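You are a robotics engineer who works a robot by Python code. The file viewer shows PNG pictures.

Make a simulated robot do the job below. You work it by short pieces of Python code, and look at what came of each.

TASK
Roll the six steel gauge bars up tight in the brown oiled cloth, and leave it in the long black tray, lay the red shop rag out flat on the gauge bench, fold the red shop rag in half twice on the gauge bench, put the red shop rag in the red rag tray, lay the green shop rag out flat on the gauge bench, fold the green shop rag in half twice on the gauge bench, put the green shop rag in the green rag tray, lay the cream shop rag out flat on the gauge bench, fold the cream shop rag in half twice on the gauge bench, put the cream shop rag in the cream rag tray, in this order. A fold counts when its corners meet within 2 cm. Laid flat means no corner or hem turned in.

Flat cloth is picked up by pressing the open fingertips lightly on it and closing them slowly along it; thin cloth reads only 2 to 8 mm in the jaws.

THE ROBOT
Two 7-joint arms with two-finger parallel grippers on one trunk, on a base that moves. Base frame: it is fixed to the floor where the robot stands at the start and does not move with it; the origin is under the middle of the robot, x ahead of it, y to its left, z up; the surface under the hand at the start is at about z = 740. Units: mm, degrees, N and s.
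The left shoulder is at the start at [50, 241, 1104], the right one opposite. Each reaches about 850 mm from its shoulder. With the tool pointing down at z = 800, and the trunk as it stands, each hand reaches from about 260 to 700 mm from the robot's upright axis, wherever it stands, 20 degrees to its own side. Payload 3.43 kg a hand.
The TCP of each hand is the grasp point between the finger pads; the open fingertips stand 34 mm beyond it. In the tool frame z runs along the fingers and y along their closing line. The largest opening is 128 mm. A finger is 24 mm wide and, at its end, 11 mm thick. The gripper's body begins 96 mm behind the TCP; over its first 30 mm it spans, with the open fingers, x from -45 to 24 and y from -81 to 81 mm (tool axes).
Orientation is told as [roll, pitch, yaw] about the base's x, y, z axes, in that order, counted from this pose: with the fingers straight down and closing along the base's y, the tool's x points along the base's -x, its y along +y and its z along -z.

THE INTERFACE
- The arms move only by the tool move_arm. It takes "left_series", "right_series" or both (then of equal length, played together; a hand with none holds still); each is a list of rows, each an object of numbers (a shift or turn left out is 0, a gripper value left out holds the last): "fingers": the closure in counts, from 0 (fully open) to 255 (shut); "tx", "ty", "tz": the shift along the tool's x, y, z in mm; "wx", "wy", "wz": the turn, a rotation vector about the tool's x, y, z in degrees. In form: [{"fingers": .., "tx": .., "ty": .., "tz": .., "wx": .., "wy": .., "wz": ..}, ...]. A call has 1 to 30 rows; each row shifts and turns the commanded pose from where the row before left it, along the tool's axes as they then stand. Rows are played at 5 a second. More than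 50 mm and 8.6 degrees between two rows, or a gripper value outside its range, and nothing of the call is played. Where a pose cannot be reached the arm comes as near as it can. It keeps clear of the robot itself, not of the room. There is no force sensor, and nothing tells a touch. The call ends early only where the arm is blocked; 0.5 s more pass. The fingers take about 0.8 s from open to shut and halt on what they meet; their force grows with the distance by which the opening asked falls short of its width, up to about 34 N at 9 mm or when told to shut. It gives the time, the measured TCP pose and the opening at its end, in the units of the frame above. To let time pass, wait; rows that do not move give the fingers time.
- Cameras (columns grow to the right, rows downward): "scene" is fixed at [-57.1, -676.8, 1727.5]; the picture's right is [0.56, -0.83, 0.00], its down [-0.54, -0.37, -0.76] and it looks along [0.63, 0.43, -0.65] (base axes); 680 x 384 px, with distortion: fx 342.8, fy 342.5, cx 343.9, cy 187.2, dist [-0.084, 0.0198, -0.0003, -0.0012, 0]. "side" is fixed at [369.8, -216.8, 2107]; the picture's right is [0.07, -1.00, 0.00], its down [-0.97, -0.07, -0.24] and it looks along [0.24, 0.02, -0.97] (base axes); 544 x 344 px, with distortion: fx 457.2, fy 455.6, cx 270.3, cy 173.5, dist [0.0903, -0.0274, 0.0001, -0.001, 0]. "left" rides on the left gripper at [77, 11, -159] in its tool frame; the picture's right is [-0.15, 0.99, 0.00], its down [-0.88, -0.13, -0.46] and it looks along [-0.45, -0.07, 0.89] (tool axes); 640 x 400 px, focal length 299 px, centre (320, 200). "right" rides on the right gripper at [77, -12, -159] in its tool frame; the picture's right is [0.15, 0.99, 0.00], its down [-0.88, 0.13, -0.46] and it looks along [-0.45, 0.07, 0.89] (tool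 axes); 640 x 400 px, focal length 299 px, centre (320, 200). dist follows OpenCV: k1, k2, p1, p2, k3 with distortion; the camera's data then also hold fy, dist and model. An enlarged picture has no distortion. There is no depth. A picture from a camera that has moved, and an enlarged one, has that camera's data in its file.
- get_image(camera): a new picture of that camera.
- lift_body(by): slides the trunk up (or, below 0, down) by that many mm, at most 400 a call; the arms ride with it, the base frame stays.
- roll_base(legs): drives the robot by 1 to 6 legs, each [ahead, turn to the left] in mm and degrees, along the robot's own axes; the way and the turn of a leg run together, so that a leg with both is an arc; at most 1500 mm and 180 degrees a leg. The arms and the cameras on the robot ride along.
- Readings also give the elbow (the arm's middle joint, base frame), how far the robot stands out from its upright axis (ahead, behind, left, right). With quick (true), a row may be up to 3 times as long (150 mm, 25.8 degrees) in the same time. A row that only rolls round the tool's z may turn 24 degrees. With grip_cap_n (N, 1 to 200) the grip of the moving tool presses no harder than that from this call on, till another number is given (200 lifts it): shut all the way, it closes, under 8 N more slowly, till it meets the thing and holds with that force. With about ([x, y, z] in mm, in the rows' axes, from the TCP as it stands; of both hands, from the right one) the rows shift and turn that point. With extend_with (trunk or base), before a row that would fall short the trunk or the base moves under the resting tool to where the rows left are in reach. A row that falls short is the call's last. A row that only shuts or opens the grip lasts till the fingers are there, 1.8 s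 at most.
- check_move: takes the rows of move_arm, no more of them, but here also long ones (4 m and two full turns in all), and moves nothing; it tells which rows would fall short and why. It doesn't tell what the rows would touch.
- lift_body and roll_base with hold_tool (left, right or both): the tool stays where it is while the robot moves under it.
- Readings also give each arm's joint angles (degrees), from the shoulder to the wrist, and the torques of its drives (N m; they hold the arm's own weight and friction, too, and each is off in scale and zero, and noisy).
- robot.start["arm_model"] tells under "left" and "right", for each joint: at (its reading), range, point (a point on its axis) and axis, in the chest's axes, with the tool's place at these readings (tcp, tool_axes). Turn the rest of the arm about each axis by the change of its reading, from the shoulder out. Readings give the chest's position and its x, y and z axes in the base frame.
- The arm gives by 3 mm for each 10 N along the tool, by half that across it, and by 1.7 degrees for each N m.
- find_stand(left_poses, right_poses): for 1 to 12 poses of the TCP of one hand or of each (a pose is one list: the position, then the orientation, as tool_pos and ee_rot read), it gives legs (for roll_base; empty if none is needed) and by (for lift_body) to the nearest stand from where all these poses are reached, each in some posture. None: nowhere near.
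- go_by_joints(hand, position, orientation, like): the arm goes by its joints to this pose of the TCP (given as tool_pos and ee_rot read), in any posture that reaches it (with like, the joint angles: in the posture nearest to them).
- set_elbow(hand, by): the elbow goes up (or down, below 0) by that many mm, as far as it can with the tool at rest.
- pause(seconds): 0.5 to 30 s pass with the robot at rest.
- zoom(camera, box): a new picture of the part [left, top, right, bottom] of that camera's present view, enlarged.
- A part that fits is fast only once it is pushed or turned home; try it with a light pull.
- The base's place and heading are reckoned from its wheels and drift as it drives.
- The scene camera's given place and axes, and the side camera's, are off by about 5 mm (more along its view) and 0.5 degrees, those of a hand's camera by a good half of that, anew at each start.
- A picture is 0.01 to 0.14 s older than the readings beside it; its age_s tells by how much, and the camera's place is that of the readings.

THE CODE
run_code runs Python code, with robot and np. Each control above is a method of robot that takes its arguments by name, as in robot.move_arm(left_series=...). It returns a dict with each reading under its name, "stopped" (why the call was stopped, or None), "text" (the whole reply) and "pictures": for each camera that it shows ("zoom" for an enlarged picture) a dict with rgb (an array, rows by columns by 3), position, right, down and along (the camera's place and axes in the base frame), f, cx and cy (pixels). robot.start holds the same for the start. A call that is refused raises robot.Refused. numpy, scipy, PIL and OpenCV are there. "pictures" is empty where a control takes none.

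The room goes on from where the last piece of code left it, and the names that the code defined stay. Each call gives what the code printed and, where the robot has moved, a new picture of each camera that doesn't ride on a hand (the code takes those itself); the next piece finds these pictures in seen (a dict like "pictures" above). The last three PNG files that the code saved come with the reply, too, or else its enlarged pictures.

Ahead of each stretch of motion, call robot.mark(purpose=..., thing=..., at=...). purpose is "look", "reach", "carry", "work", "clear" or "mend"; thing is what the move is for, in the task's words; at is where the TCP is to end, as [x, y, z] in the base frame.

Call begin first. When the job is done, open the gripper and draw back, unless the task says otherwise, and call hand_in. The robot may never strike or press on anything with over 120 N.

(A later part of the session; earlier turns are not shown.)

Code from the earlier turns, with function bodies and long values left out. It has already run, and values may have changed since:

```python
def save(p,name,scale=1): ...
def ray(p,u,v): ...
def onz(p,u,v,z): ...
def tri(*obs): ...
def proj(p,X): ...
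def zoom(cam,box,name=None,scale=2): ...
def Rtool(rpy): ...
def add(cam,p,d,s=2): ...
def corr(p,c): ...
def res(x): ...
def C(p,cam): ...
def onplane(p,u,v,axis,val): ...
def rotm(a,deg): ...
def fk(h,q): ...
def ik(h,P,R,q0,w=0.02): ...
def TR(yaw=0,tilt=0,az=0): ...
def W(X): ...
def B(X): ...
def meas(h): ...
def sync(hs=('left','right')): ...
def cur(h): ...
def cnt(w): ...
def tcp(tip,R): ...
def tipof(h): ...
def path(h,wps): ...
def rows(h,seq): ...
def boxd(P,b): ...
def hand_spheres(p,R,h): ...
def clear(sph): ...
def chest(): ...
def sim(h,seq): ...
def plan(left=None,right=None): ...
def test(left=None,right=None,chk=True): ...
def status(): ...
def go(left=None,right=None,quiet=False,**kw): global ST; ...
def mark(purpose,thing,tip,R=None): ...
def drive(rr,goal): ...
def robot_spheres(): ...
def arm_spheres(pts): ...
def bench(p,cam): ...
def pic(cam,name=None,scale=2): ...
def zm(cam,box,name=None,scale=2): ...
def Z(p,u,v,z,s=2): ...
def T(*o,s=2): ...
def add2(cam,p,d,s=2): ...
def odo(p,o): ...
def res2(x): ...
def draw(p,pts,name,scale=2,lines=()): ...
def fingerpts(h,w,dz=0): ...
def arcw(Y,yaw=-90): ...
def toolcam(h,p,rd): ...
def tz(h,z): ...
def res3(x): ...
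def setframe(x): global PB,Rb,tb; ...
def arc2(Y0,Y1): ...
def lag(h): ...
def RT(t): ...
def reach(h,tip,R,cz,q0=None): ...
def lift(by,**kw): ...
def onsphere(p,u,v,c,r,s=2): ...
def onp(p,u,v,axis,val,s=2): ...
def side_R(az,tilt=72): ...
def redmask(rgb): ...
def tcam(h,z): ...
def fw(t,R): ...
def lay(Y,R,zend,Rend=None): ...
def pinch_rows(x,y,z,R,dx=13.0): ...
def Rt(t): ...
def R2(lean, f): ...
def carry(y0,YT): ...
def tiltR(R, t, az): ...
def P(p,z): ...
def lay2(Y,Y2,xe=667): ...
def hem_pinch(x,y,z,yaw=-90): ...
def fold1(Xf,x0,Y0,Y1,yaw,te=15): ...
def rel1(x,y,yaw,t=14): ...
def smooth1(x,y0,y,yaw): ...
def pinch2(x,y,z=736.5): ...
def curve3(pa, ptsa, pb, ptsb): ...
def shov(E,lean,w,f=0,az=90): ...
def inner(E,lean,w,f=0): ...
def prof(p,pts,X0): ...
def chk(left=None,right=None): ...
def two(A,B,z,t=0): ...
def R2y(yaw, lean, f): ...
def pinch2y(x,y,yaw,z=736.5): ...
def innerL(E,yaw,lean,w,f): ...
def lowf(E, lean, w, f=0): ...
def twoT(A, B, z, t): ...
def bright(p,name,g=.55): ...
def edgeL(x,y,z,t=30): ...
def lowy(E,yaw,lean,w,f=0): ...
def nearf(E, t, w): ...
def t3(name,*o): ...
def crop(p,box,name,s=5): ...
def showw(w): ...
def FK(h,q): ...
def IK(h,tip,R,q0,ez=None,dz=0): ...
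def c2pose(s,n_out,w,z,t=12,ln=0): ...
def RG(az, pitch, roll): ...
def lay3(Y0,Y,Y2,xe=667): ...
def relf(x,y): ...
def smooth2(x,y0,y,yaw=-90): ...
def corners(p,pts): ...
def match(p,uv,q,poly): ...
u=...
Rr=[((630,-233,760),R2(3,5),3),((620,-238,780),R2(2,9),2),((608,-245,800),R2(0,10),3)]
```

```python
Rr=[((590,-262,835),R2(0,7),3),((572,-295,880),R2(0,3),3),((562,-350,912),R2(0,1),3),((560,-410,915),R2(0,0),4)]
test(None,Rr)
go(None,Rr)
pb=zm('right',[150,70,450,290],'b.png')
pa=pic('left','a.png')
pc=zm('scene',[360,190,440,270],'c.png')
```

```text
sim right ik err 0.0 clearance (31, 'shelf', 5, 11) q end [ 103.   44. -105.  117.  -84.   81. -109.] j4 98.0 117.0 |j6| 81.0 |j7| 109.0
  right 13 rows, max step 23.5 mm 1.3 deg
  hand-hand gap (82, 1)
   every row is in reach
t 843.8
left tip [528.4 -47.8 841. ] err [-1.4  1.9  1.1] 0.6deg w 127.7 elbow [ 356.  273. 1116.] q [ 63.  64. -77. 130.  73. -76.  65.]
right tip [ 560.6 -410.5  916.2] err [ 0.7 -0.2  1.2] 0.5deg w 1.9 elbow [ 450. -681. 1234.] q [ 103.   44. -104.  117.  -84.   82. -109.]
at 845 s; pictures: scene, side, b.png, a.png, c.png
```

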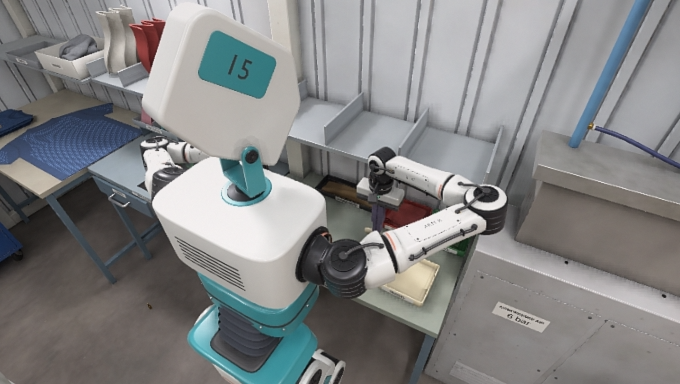

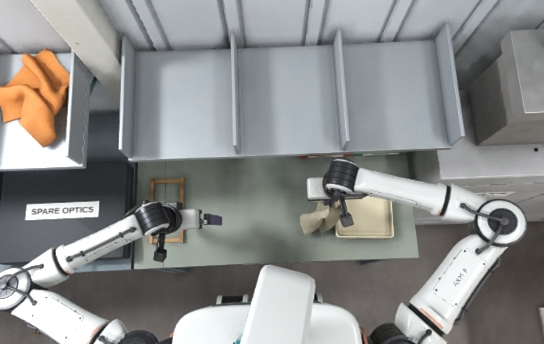

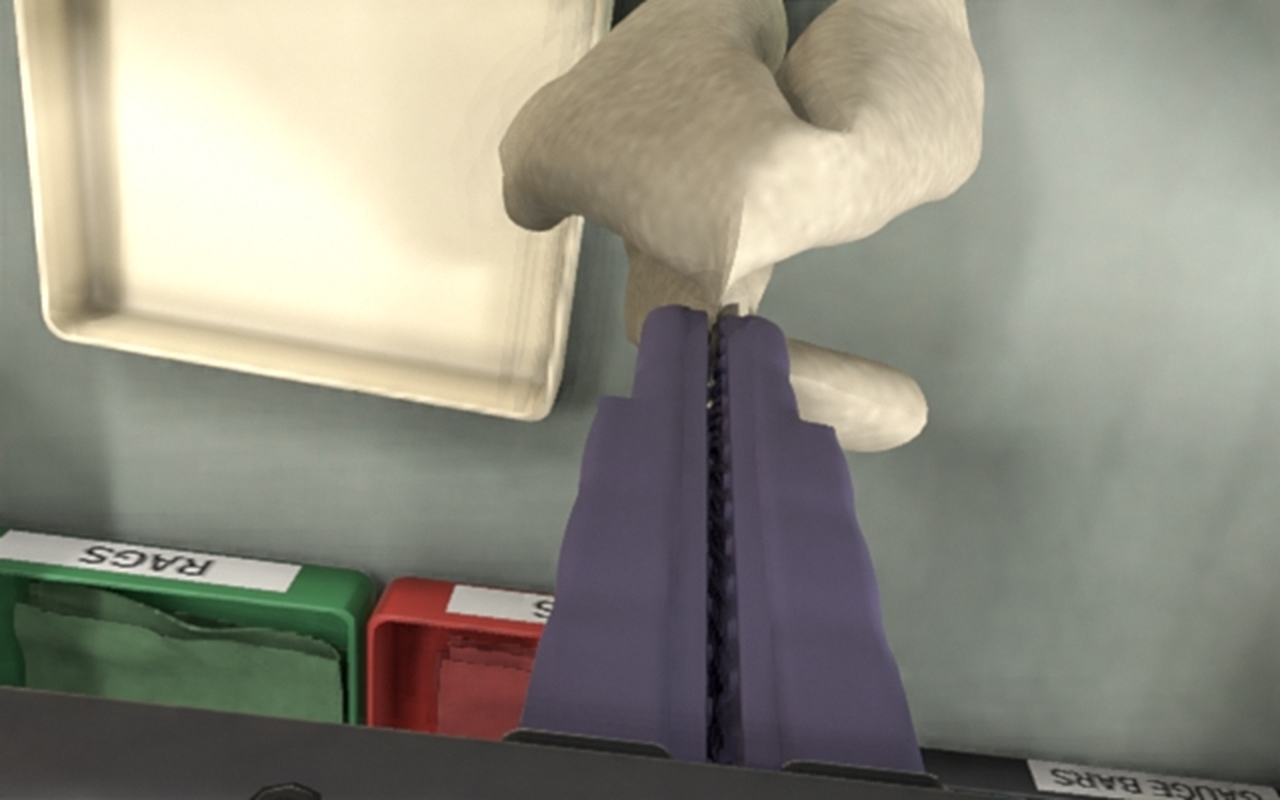

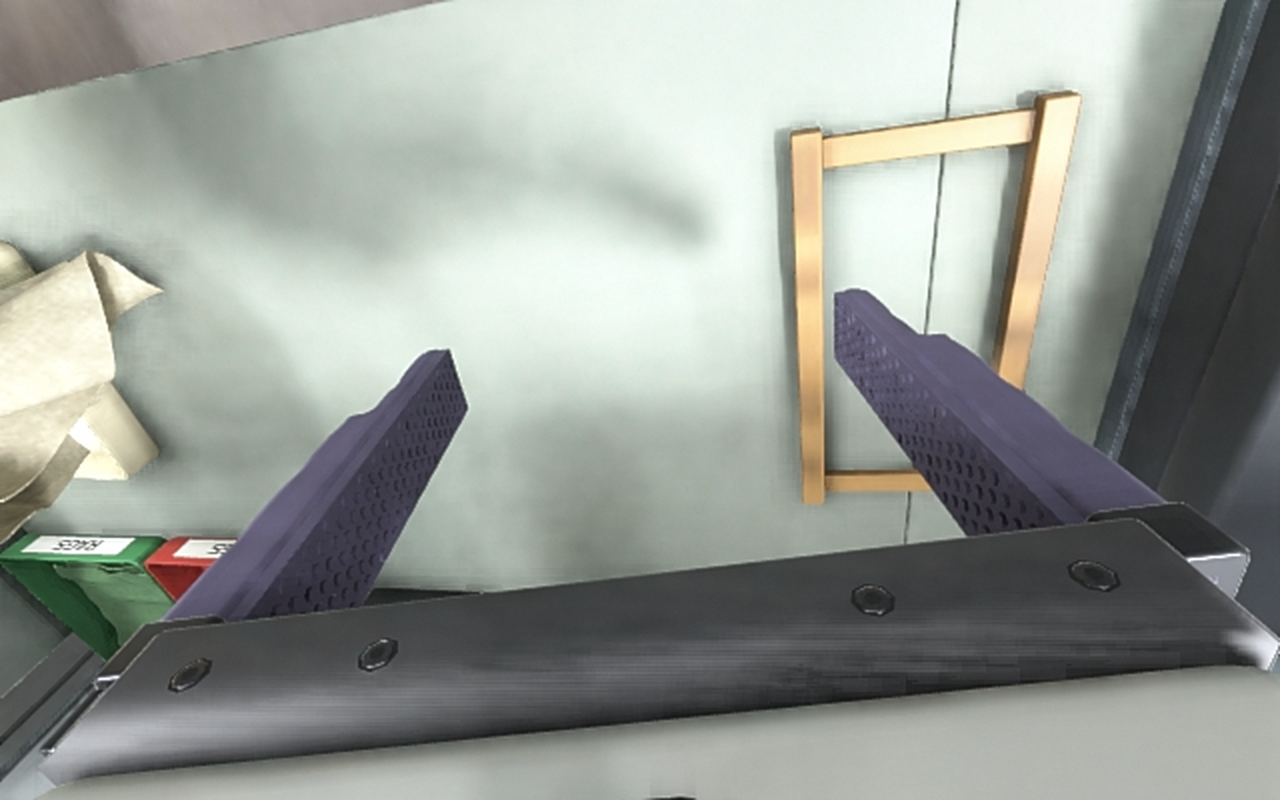

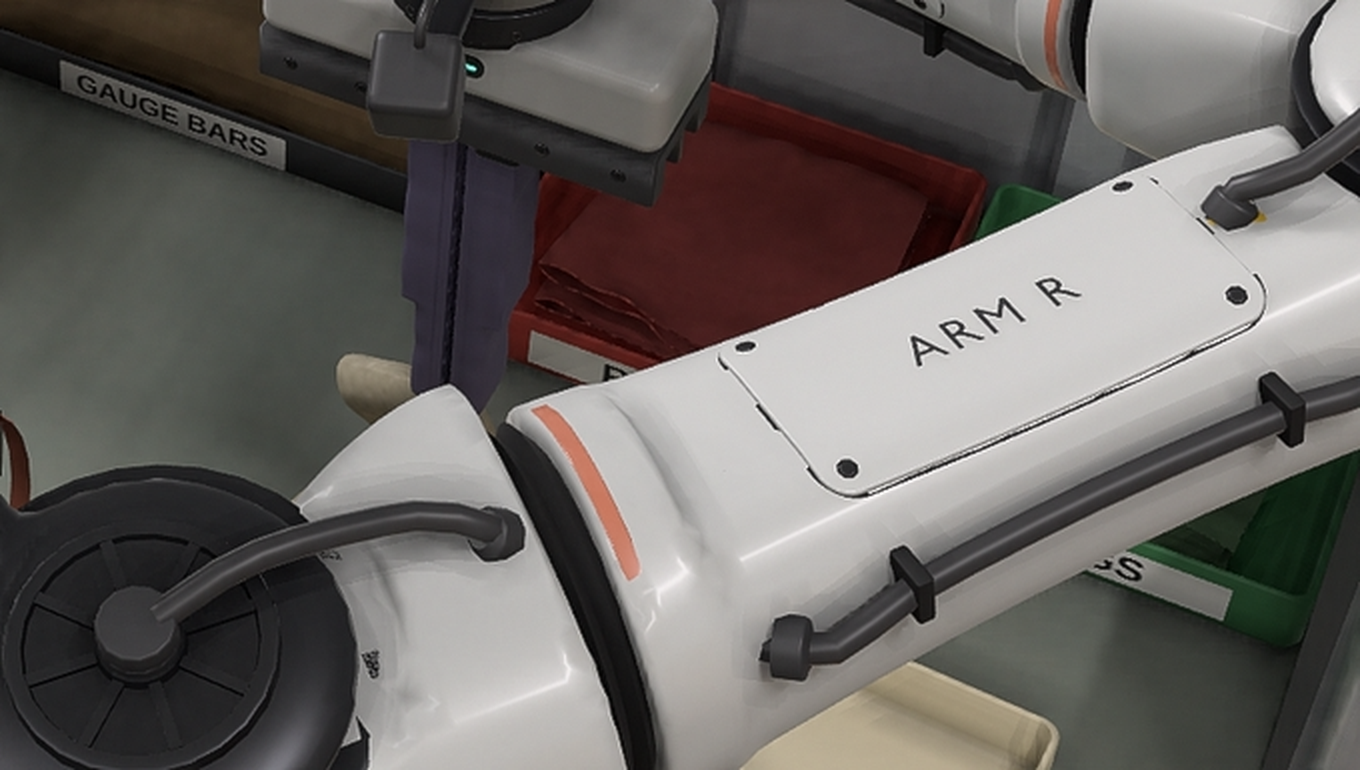

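```python
pb=zm('right',[200,0,440,220],'b.png')
pa=zm('left',[0,100,140,300],'a.png')
pc=zm('side',[290,185,360,245],'c.png')
```

```text
at 846 s; pictures: b.png, a.png, c.png
```

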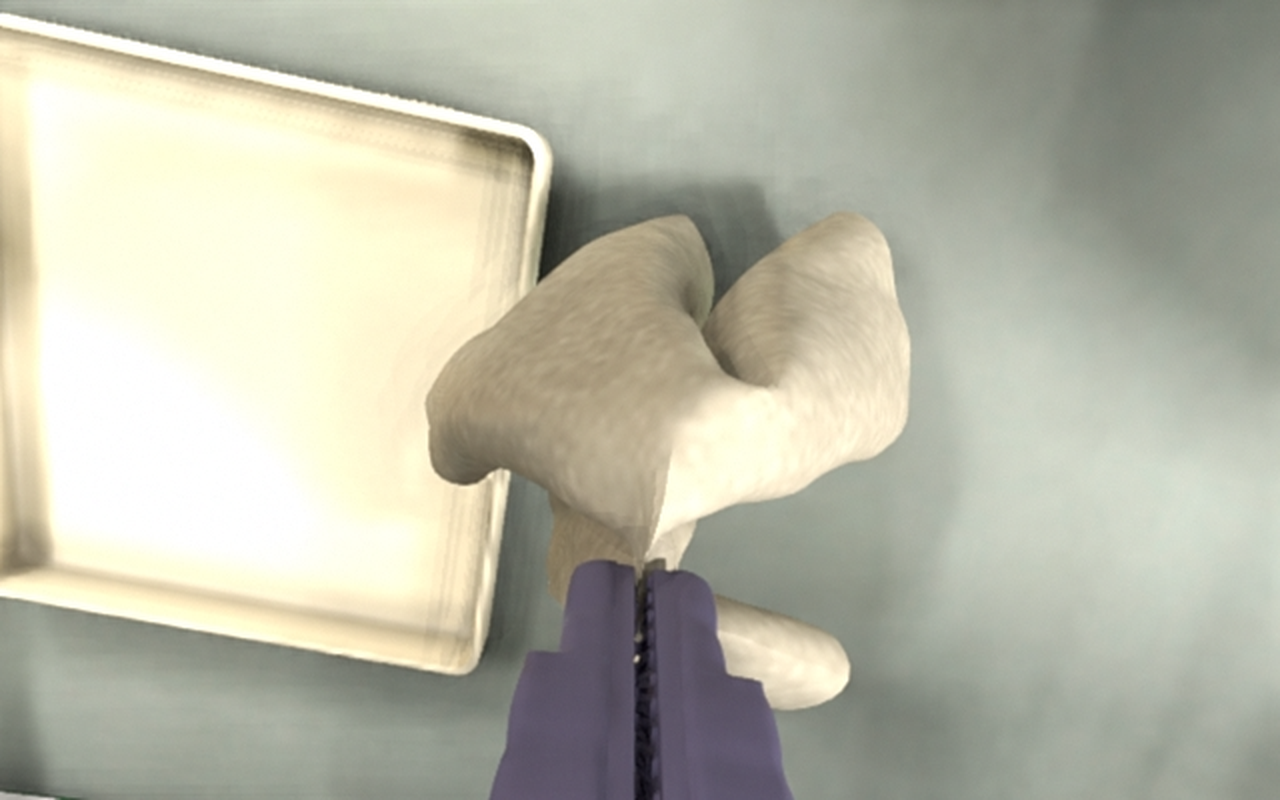

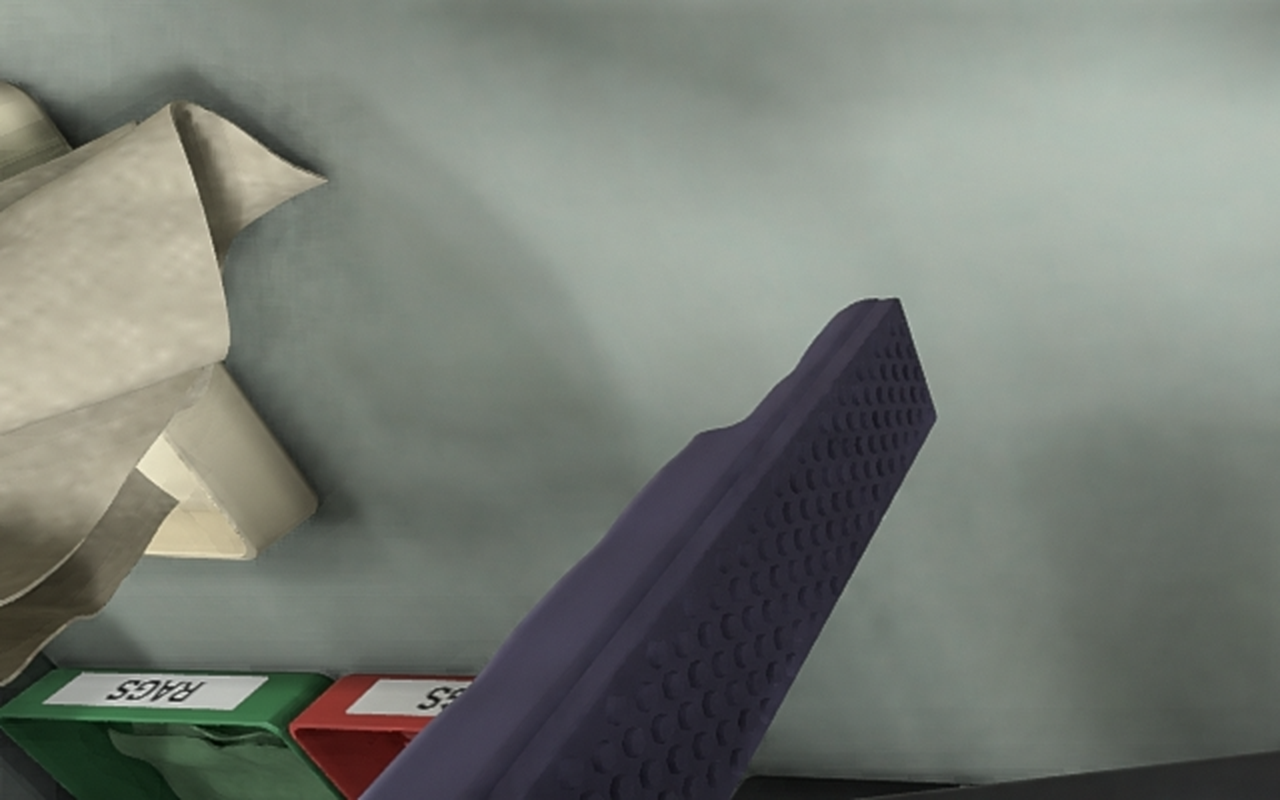

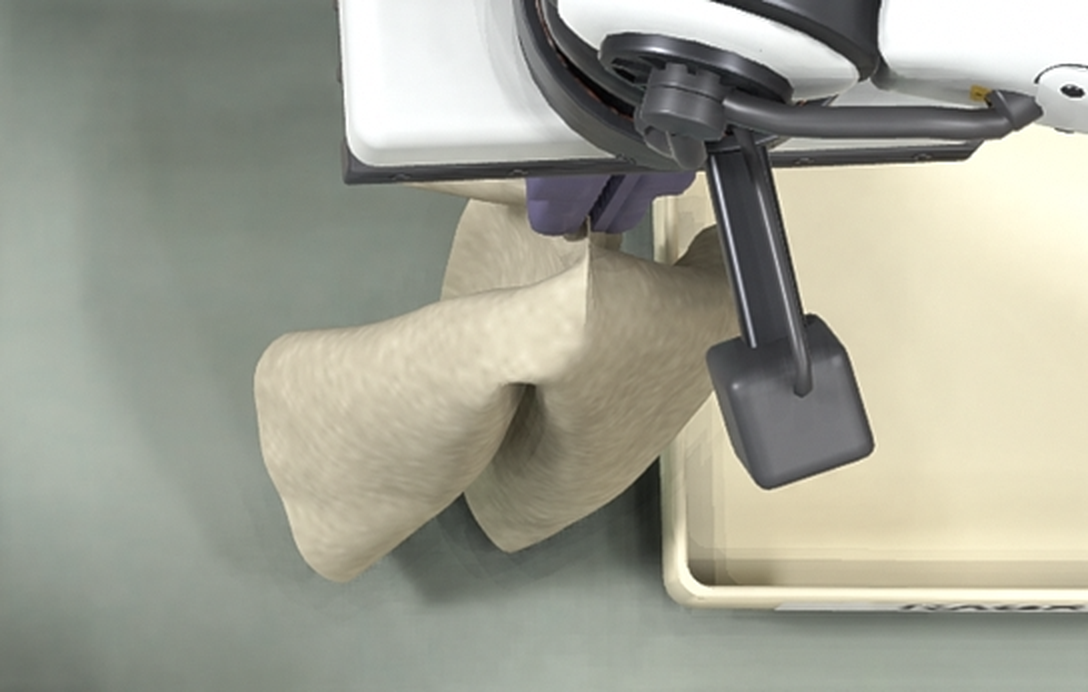

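```python
t3('lobe+Y',(pb,850,213),(pc,340,581));t3('lobe-Y',(pb,683,215),(pc,510,551));t3('centre',(pb,768,387),(pc,525,383))
t3('lobe+Y L',(pa,175,101),(pc,340,581));t3('far spine',(pb,848,675),(pc,405,183))
t3('lobe-Y L',(pa,135,122),(pc,510,551))
for uv in [(328,181),(225,360),(178,502)]:
    for z in (742,760,780,800,820): print(uv,Z(pa,*uv,z).round(0),end=' ')
    print()
```

```text
lobe+Y [ 487.8 -361.9  772.2] [0.1 0.1]
lobe-Y [ 495.4 -407.2  758.5] [0.1 0.1]
centre [ 514.5 -394.8  922.9] [0.4 0.4]
lobe+Y L [ 488.6 -362.2  767.7] [0.3 0.3]
far spine [ 562.2 -370.1  923.5] [0.1 0.1]
lobe-Y L [ 496.8 -408.2  749.7] [0.5 0.5]
(328, 181) [ 523. -363.  742.] (328, 181) [ 517. -339.  760.] (328, 181) [ 511. -313.  780.] (328, 181) [ 504. -286.  800.] (328, 181) [ 498. -260.  820.] 
(225, 360) [ 582. -454.  742.] (225, 360) [ 573. -424.  760.] (225, 360) [ 562. -391.  780.] (225, 360) [ 551. -358.  800.] (225, 360) [ 540. -325.  820.] 
(178, 502) [ 644. -530.  742.] (178, 502) [ 630. -496.  760.] (178, 502) [ 615. -457.  780.] (178, 502) [ 599. -419.  800.] (178, 502) [ 584. -380.  820.] 
at 846 s; pictures: none, as the robot has not moved
```

```python
Rr=[((535,-395,965),R2(0,0),3),((480,-345,990),R2(0,-4),3),((430,-300,992),R2(0,-8),4)]
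test(None,Rr)
```

```text
sim right ik err 0.0 clearance (32, 'shelf', 5, 0) q end [111.  26. -94. 125. -63.  83. -84.] j4 118.0 125.0 |j6| 86.0 |j7| 108.0
  right 10 rows, max step 29.2 mm 1.3 deg
  hand-hand gap (171, 9)
   every row is in reach
at 846 s; pictures: scene, side
```

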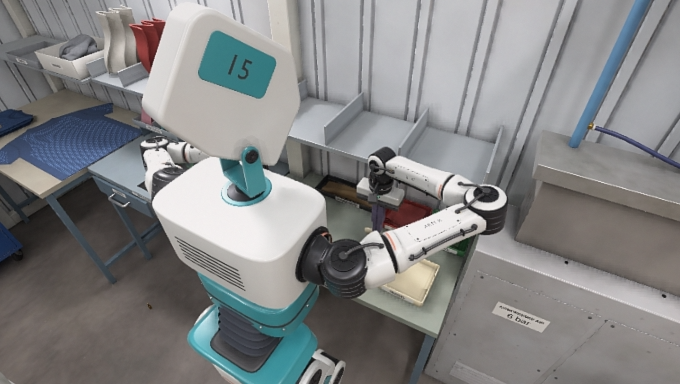

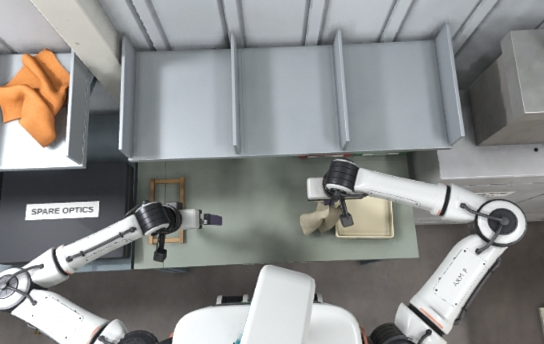

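```python
Rr=[((540,-398,962),R2(0,0),3),((505,-355,988),R2(0,-2),3),((470,-305,992),R2(0,-5),4)]
test(None,Rr,chk=False)
mark('mend','cream shop rag',(470,-305,992),R2(0,-5))
go(None,Rr)
pb=zm('right',[200,0,440,220],'b.png')
pa=zm('left',[0,0,240,260],'a.png')
pc=zm('side',[240,195,340,275],'c.png')
```

```text
sim right ik err 0.0 clearance (32, 'shelf', 5, 0) q end [111.  27. -95. 121. -67.  85. -89.] j4 118.0 122.0 |j6| 86.0 |j7| 108.0
  right 10 rows, max step 22.6 mm 0.8 deg
  hand-hand gap (171, 9)
t 848.2
left tip [528.5 -48.1 841.1] err [-1.4  1.6  1.2] 0.6deg w 127.7 elbow [ 362.  271. 1112.] q [ 63.  64. -77. 130.  74. -76.  65.]
right tip [ 471.1 -304.7  992.7] err [1.2 0.3 0.7] 0.2deg w 1.9 elbow [ 480. -604. 1284.] q [112.  27. -95. 120. -66.  84. -89.]
at 850 s; pictures: scene, side, b.png, a.png, c.png
```

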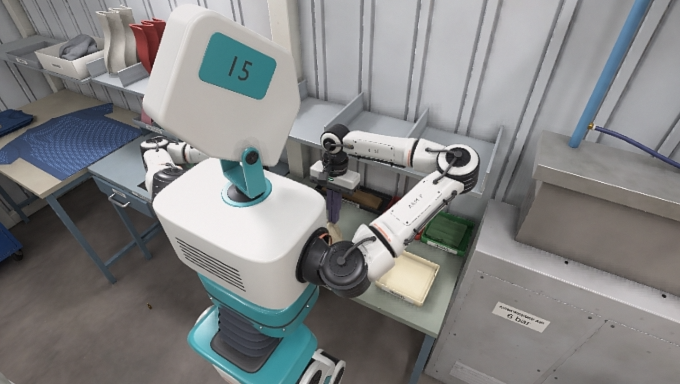

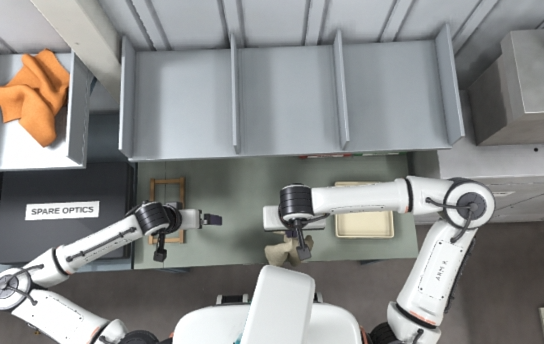

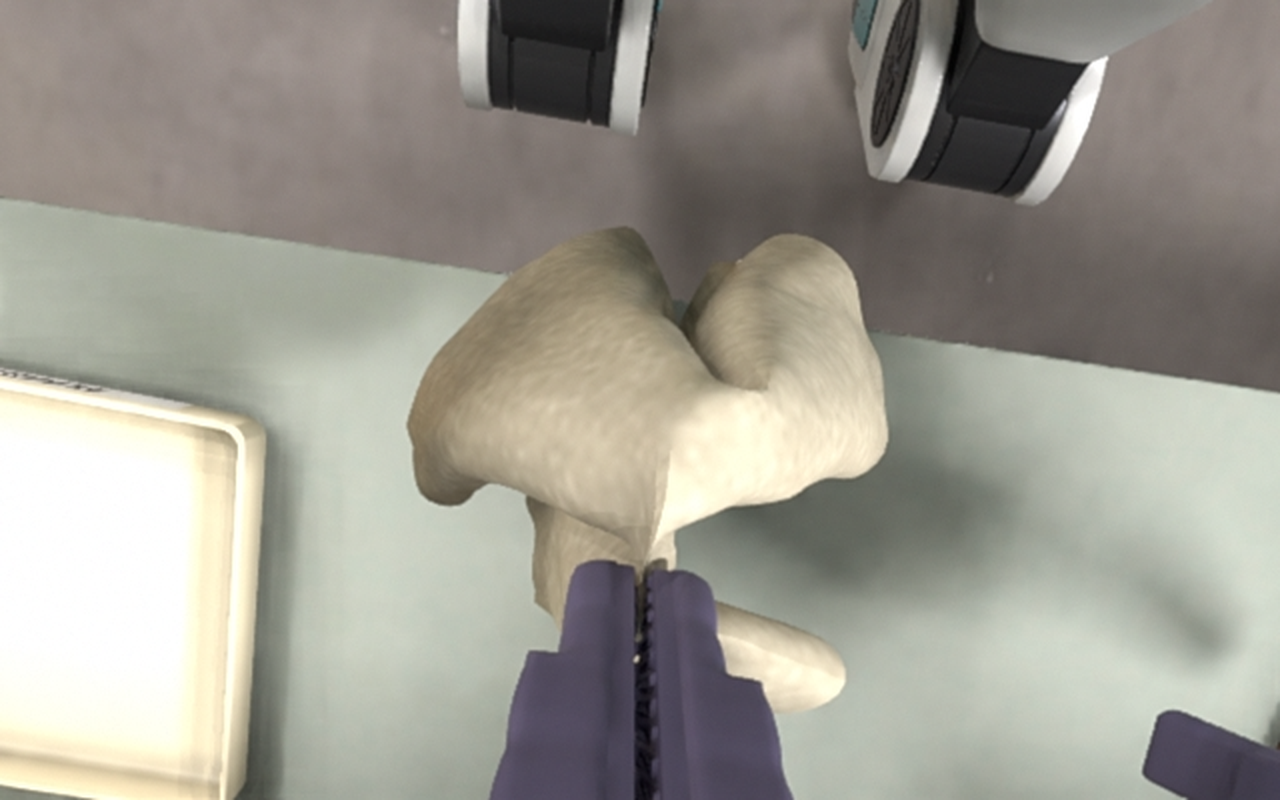

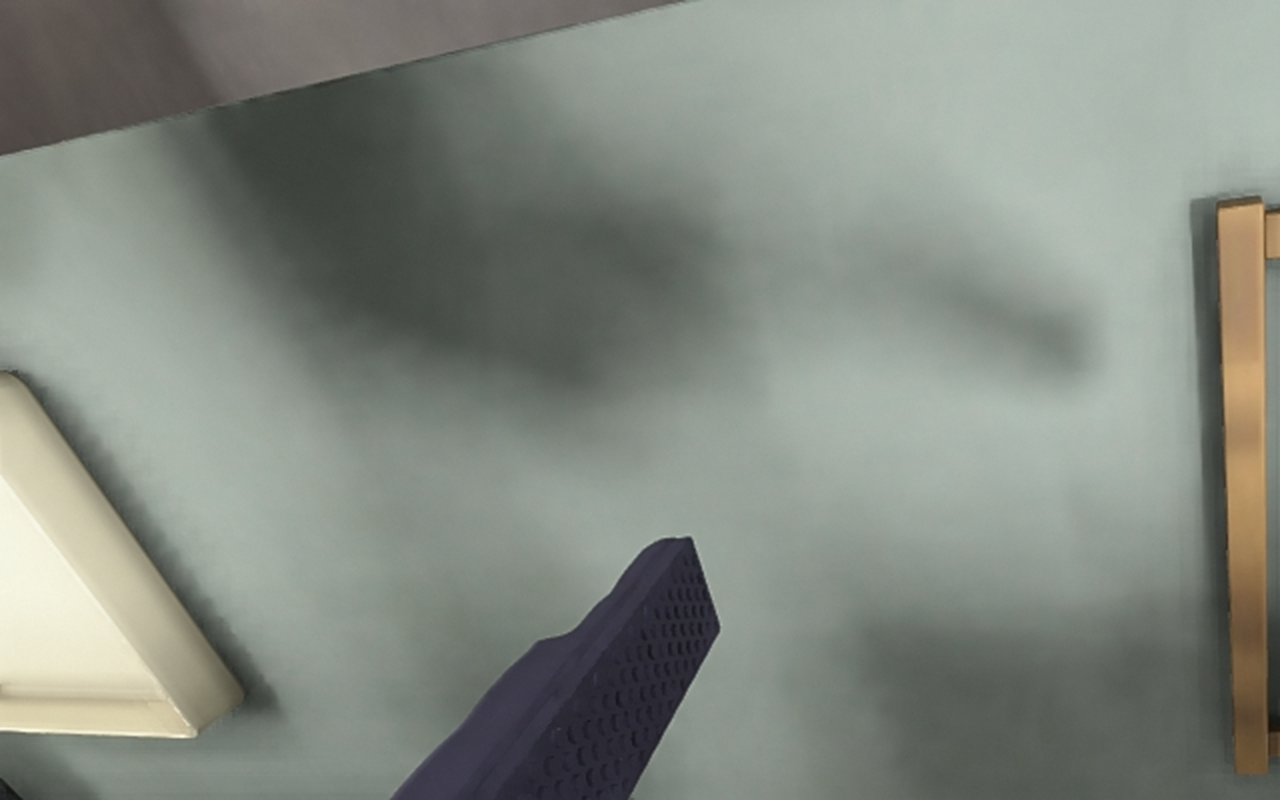

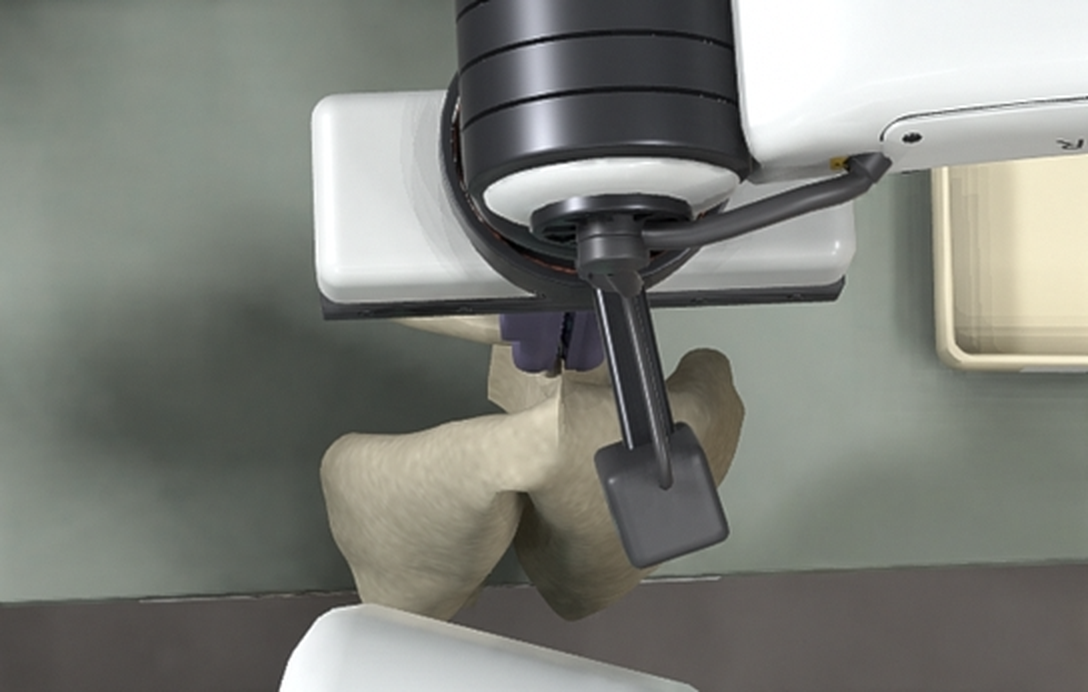

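```python
L=[((490,-80,835),TR(-45,24,-90),6,35),((455,-120,810),TR(-90,33,-90),7,35)]
test(L,None)
mark('mend','cream shop rag',(455,-120,810),TR(-90,33,-90))
go(L,None)
pa=pic('left','a.png')
```

```text
sim left ik err 0.0 clearance (94, 'shelf', 29, 0) q end [ 53.  71. -83. 134.  78. -49. -32.] j4 131.0 135.0 |j6| 73.0 |j7| 56.0
  left 13 rows, max step 10.1 mm 7.5 deg
  hand-hand gap (174, 0)
   every row is in reach
t 853.4
left tip [ 455.  -117.6  809.8] err [-0.1  2.2 -0.1] 0.6deg w 35.7 elbow [ 319.  286. 1109.] q [ 52.  71. -83. 134.  78. -49. -32.]
right tip [ 471.4 -304.6  992.6] err [1.3 0.6 0.6] 0.2deg w 1.9 elbow [ 483. -603. 1287.] q [112.  26. -96. 120. -66.  84. -89.]
at 854 s; pictures: scene, side, a.png
```

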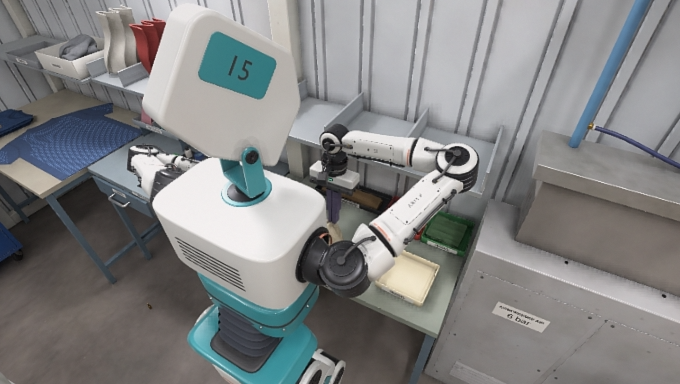

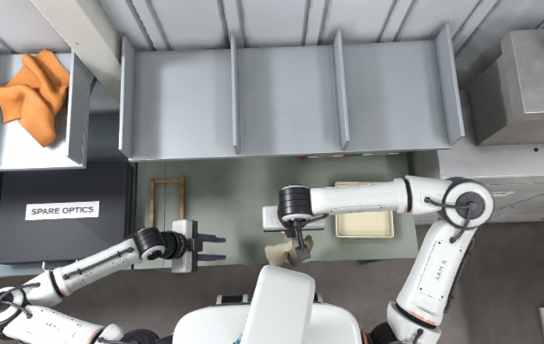

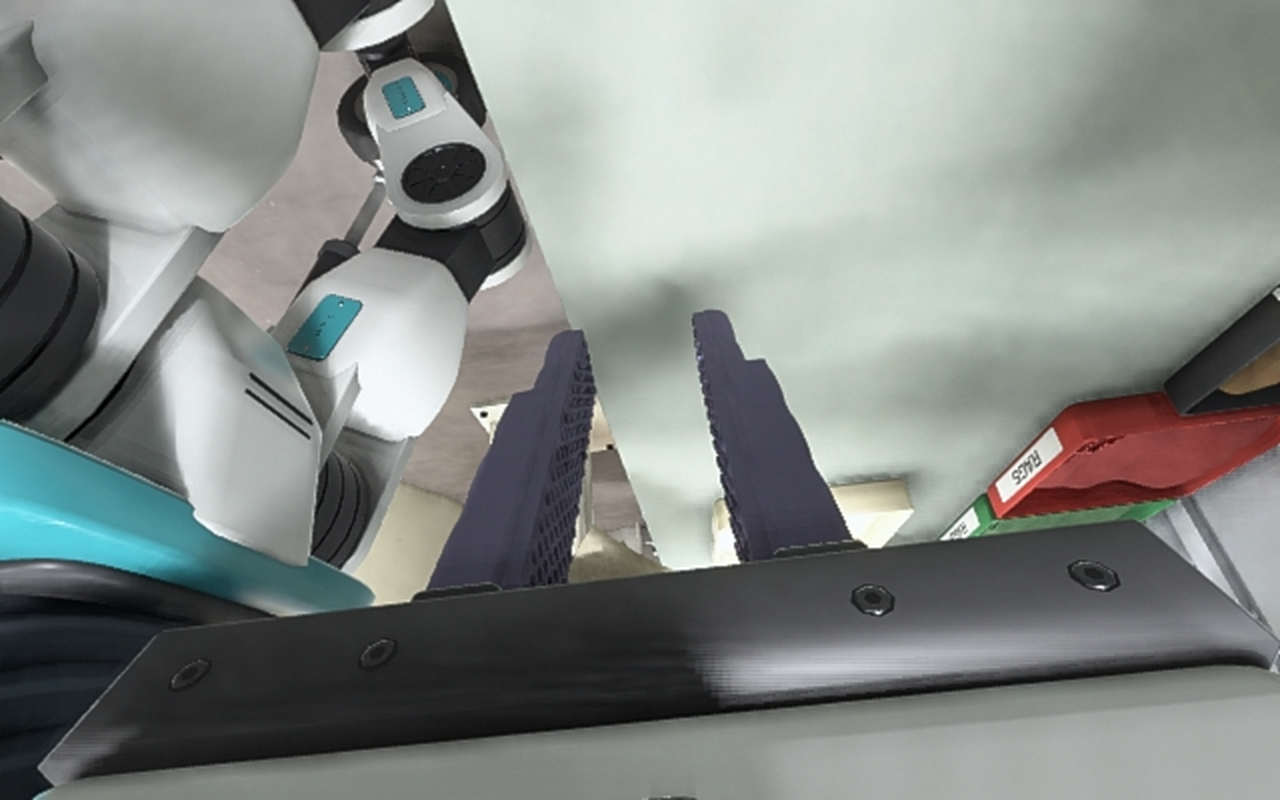

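```python
Rr=[((432,-300,965),R2(0,-8),3),((422,-300,880),R2(0,-8),5),((480,-300,862),R2(0,-2),4),((570,-300,815),R2(0,10),5),((640,-300,778),R2(0,18),4),((678,-300,760),R2(0,18),3)]
test(None,Rr)
```

```text
sim right ik err 0.0 clearance (30, 'shelf', 25, 23) q end [  90.   15. -120.   93. -113.   58.  -91.] j4 93.0 128.0 |j6| 83.0 |j7| 91.0
  right 24 rows, max step 20.8 mm 2.4 deg
  hand-hand gap (146, 11)
   every row is in reach
at 854 s; pictures: scene, side
```

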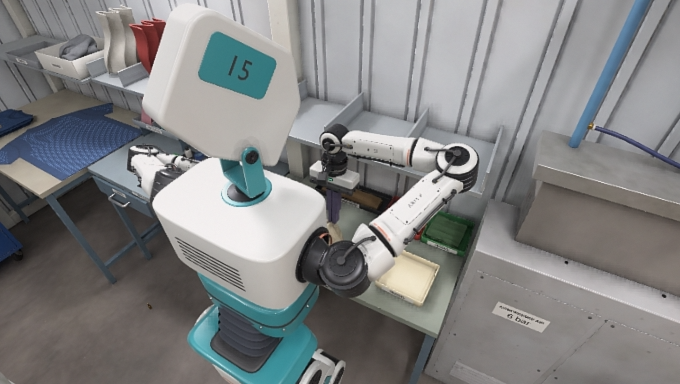

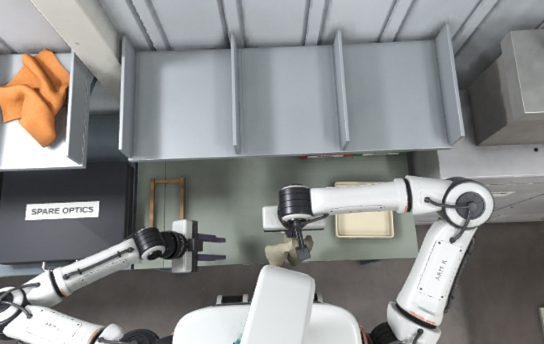

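```python
Rr=[((432,-300,965),R2(0,-8),3),((422,-300,880),R2(0,-8),5),((480,-300,862),R2(0,-1),4),((570,-300,815),R2(0,12),5),((645,-300,778),R2(0,21),5)]
mark('mend','cream shop rag',(678,-300,760),R2(0,21))
go(None,Rr)
pa=zm('left',[230,130,560,330],'a.png')
pb=zm('right',[170,0,490,220],'b.png')
pc=zm('side',[245,175,335,265],'c.png')
```

```text
t 858.3
left tip [ 454.8 -117.7  809.5] err [-0.2  2.1 -0.4] 0.6deg w 35.7 elbow [ 320.  288. 1113.] q [ 52.  70. -84. 133.  77. -49. -32.]
right tip [ 645.  -300.4  778.4] err [ 0.1 -0.3  0.4] 0.3deg w 1.9 elbow [ 519. -557. 1183.] q [  91.   17. -121.  103. -120.   61.  -80.]
at 858 s; pictures: scene, side, a.png, b.png, c.png
```

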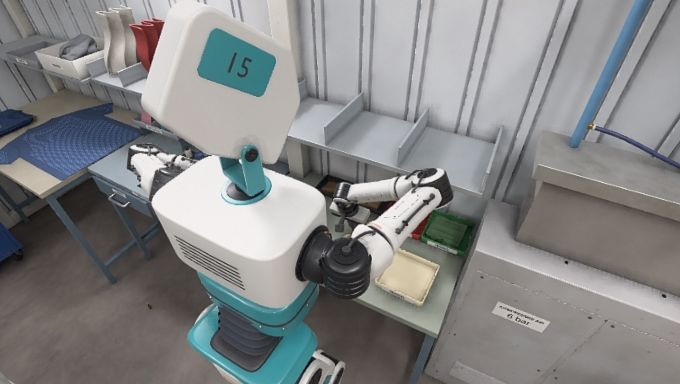

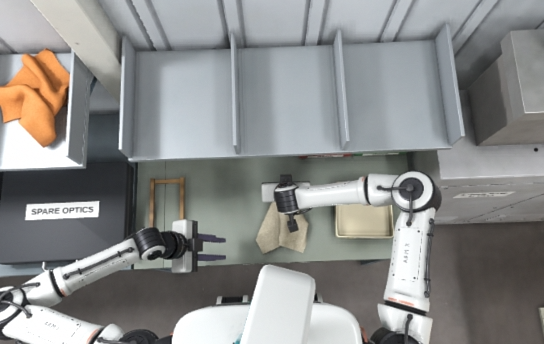

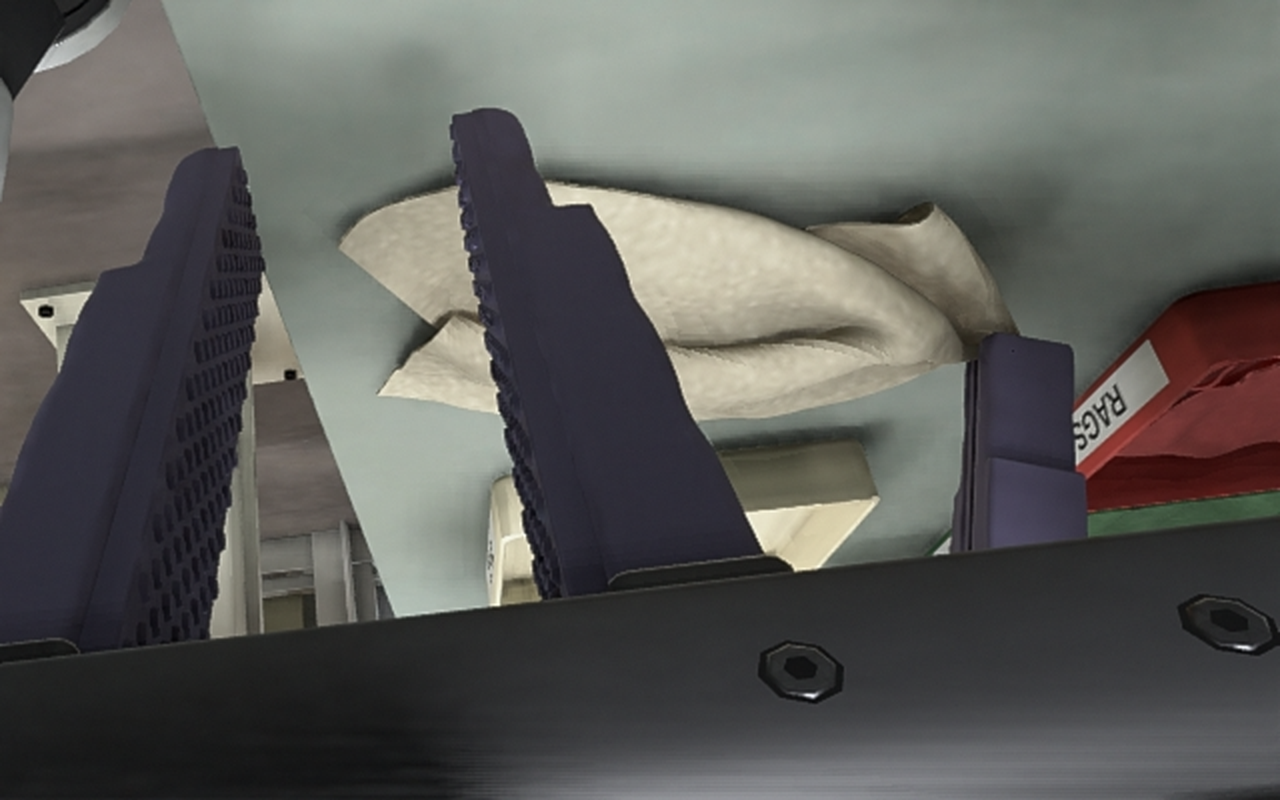

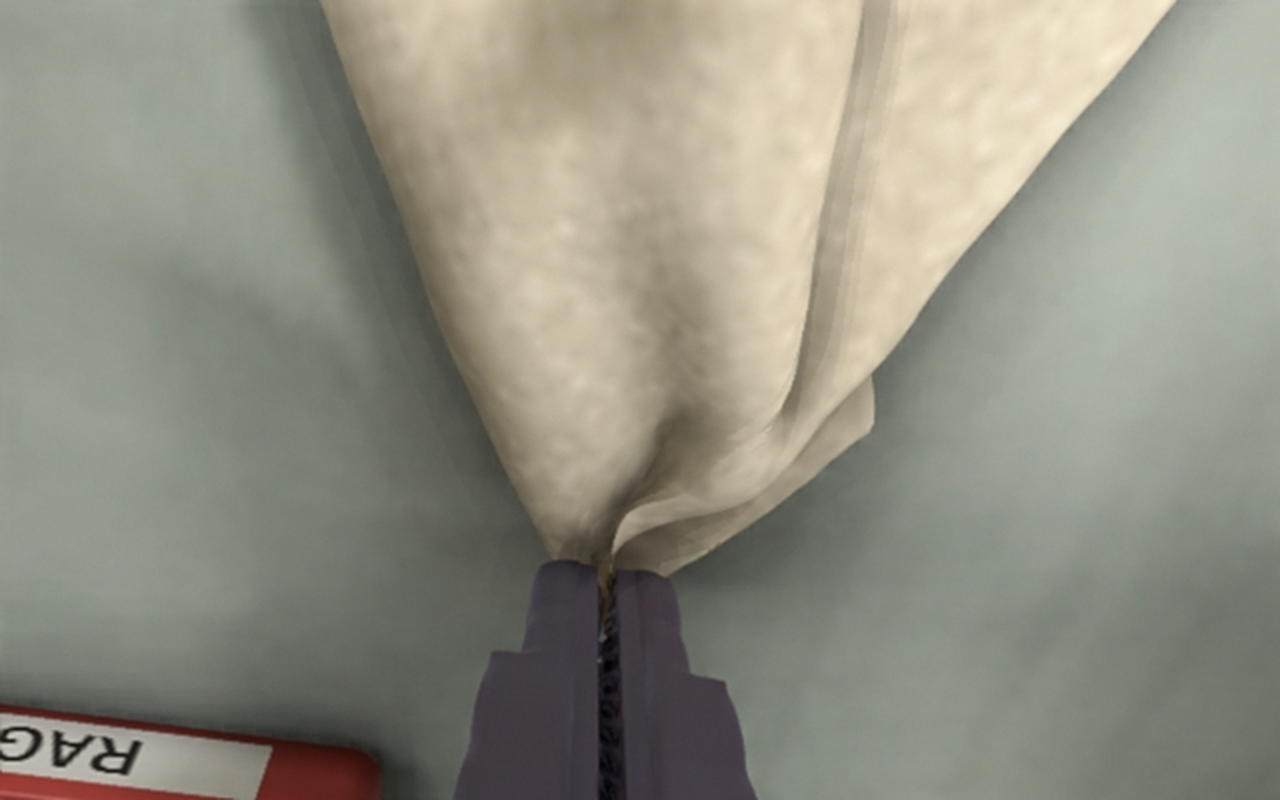

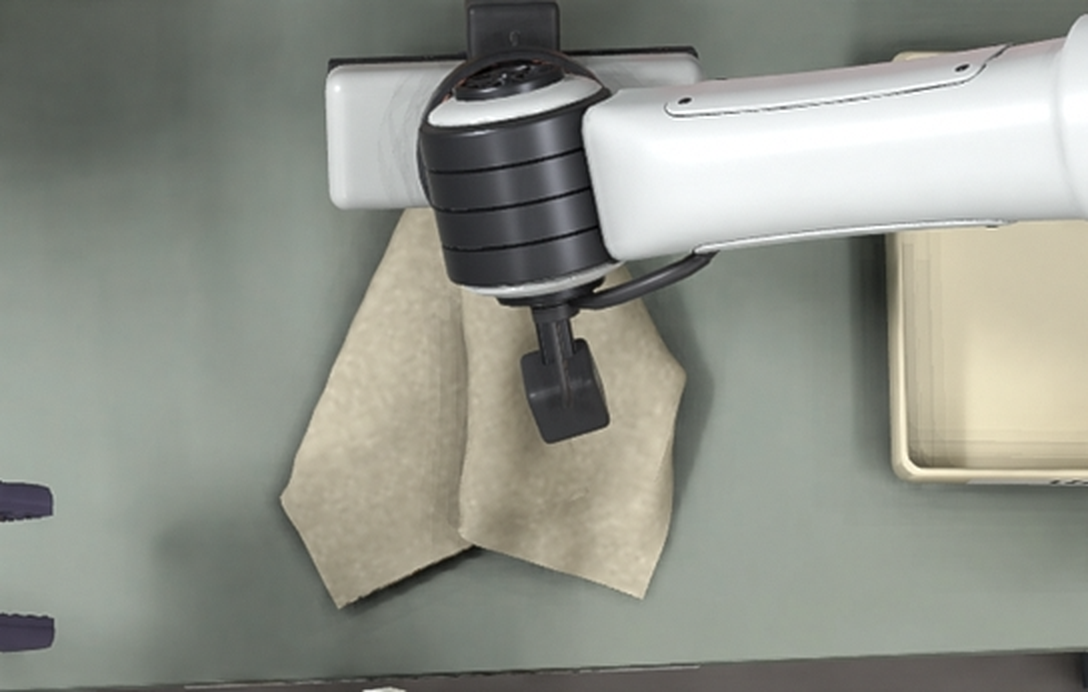

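```python
c2=Z(pc,340,608,742);c3=Z(pc,643,598,742);print(c2.round(1),c3.round(1),t3('c2',(pa,340,246),(pc,340,608)),t3('c3',(pa,378,395),(pc,643,598)))
for uv in [(282,497),(475,547),(460,535),(672,490),(685,378)]: print(Z(pc,*uv,744).round(1))
print(u(25),P(np.array([1,2,0]),5))
```

```text
c2 [ 440.1 -231.2  747. ] [0.1 0.1]
c3 [ 439.4 -348.7  740.6] [0.7 0.7]
[ 440.5 -231.1  742. ] [ 440.  -348.6  742. ] [ 440.1 -231.2  747. ] [ 439.4 -348.7  740.6]
[ 483.9 -209.9  744. ]
[ 461.8 -284.3  744. ]
[ 466.7 -278.7  744. ]
[ 481. -362.  744.]
[ 524.6 -369.6  744. ]
Traceback (most recent call last):
  File "code483", line 3, in <module>
    print(u(25),P(np.array([1,2,0]),5))
          ~^^^^
TypeError: 'int' object is not callable
at 858 s; pictures: none, as the robot has not moved
```

```python
def dirv(a): return np.array([np.cos(np.radians(a)),np.sin(np.radians(a)),0.])
def at(p,z): return (p[0],p[1],z)
pL=np.array([440.3,-231,0])+15*dirv(-67)+4*dirv(23)+np.array([0,-2,0])
L=[((452,-170,800),TR(-82,20,-90),4),(at(pL,785),TR(-69,4,-60),4),(at(pL,756),TR(-67,0.9,23),4)]
Rr=[((641,-302,754),R2(0,20),3),(None,None,1,14),(None,None,2,35),((632,-306,790),R2(0,20),2),((590,-380,815),fw(12,TR(-35,0,0)),5)]
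test(L,Rr)
```

```text
sim left ik err 0.0 clearance (113, 'lshelf', 19, 6) q end [ 56.  13. -91. 113.  55. -95.  32.] j4 113.0 135.0 |j6| 95.0 |j7| 32.0
 sim right ik err 0.0 clearance (54, 'shelf', 25, 0) q end [  95.   36. -117.  118. -111.   66.  -58.] j4 102.0 118.0 |j6| 66.0 |j7| 80.0
  left 13 rows, max step 27.5 mm 5.2 deg
  right 13 rows, max step 22.8 mm 7.2 deg
  hand-hand gap (11, 8)
   every row is in reach
at 858 s; pictures: scene, side
```

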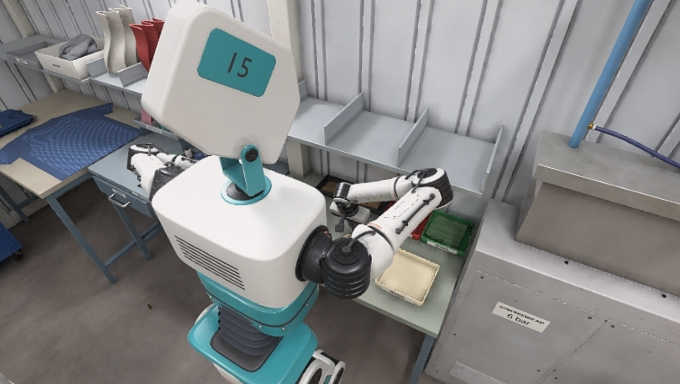

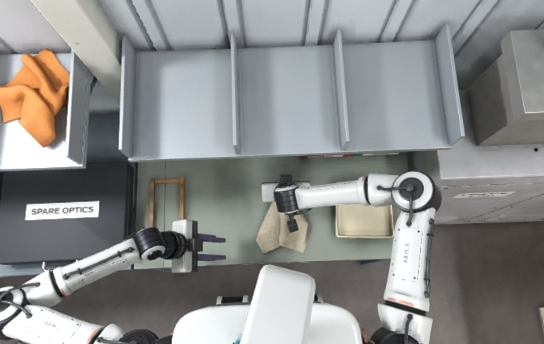

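```python
L=[(None,None,6),((452,-170,800),TR(-82,20,-90),4),(at(pL,785),TR(-69,4,-60),4),(at(pL,756),TR(-67,0.9,23),4)]
Rr=[((641,-302,754),R2(0,20),3),(None,None,1,14),(None,None,1,35),((632,-306,790),R2(0,20),2),((580,-400,812),fw(10,TR(-40,0,0)),5),((500,-460,812),fw(2,TR(-85,0,0)),6)]
test(L,Rr)
mark('reach','cream shop rag',at(pL,738),TR(-67,0.9,23))
go(L,Rr)
pa=zm('left',[200,80,440,260],'a.png')
pb=pic('right','b.png')
pc=zm('side',[245,175,335,265],'c.png')
```

```text
sim left ik err 0.0 clearance (113, 'lshelf', 19, 12) q end [ 56.  13. -91. 113.  55. -95.  32.] j4 113.0 135.0 |j6| 95.0 |j7| 32.0
 sim right ik err 0.0 clearance (54, 'shelf', 25, 0) q end [  93.   56. -117.  130. -107.   70.  -18.] j4 102.0 130.0 |j6| 70.0 |j7| 80.0
  left 18 rows, max step 27.5 mm 5.2 deg
  right 18 rows, max step 26.4 mm 8.2 deg
  hand-hand gap (64, 13)
   every row is in reach
t 863.4
left tip [ 450.4 -243.9  754.8] err [ 0.5  1.  -1.2] 0.7deg w 35.7 elbow [ 475.   53. 1018.] q [ 56.  13. -91. 112.  56. -95.  32.]
right tip [ 499.9 -459.7  813. ] err [-0.   0.4  1. ] 0.3deg w 34.8 elbow [ 407. -727. 1184.] q [  93.   56. -116.  130. -106.   71.  -18.]
at 863 s; pictures: scene, side, a.png, b.png, c.png
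```

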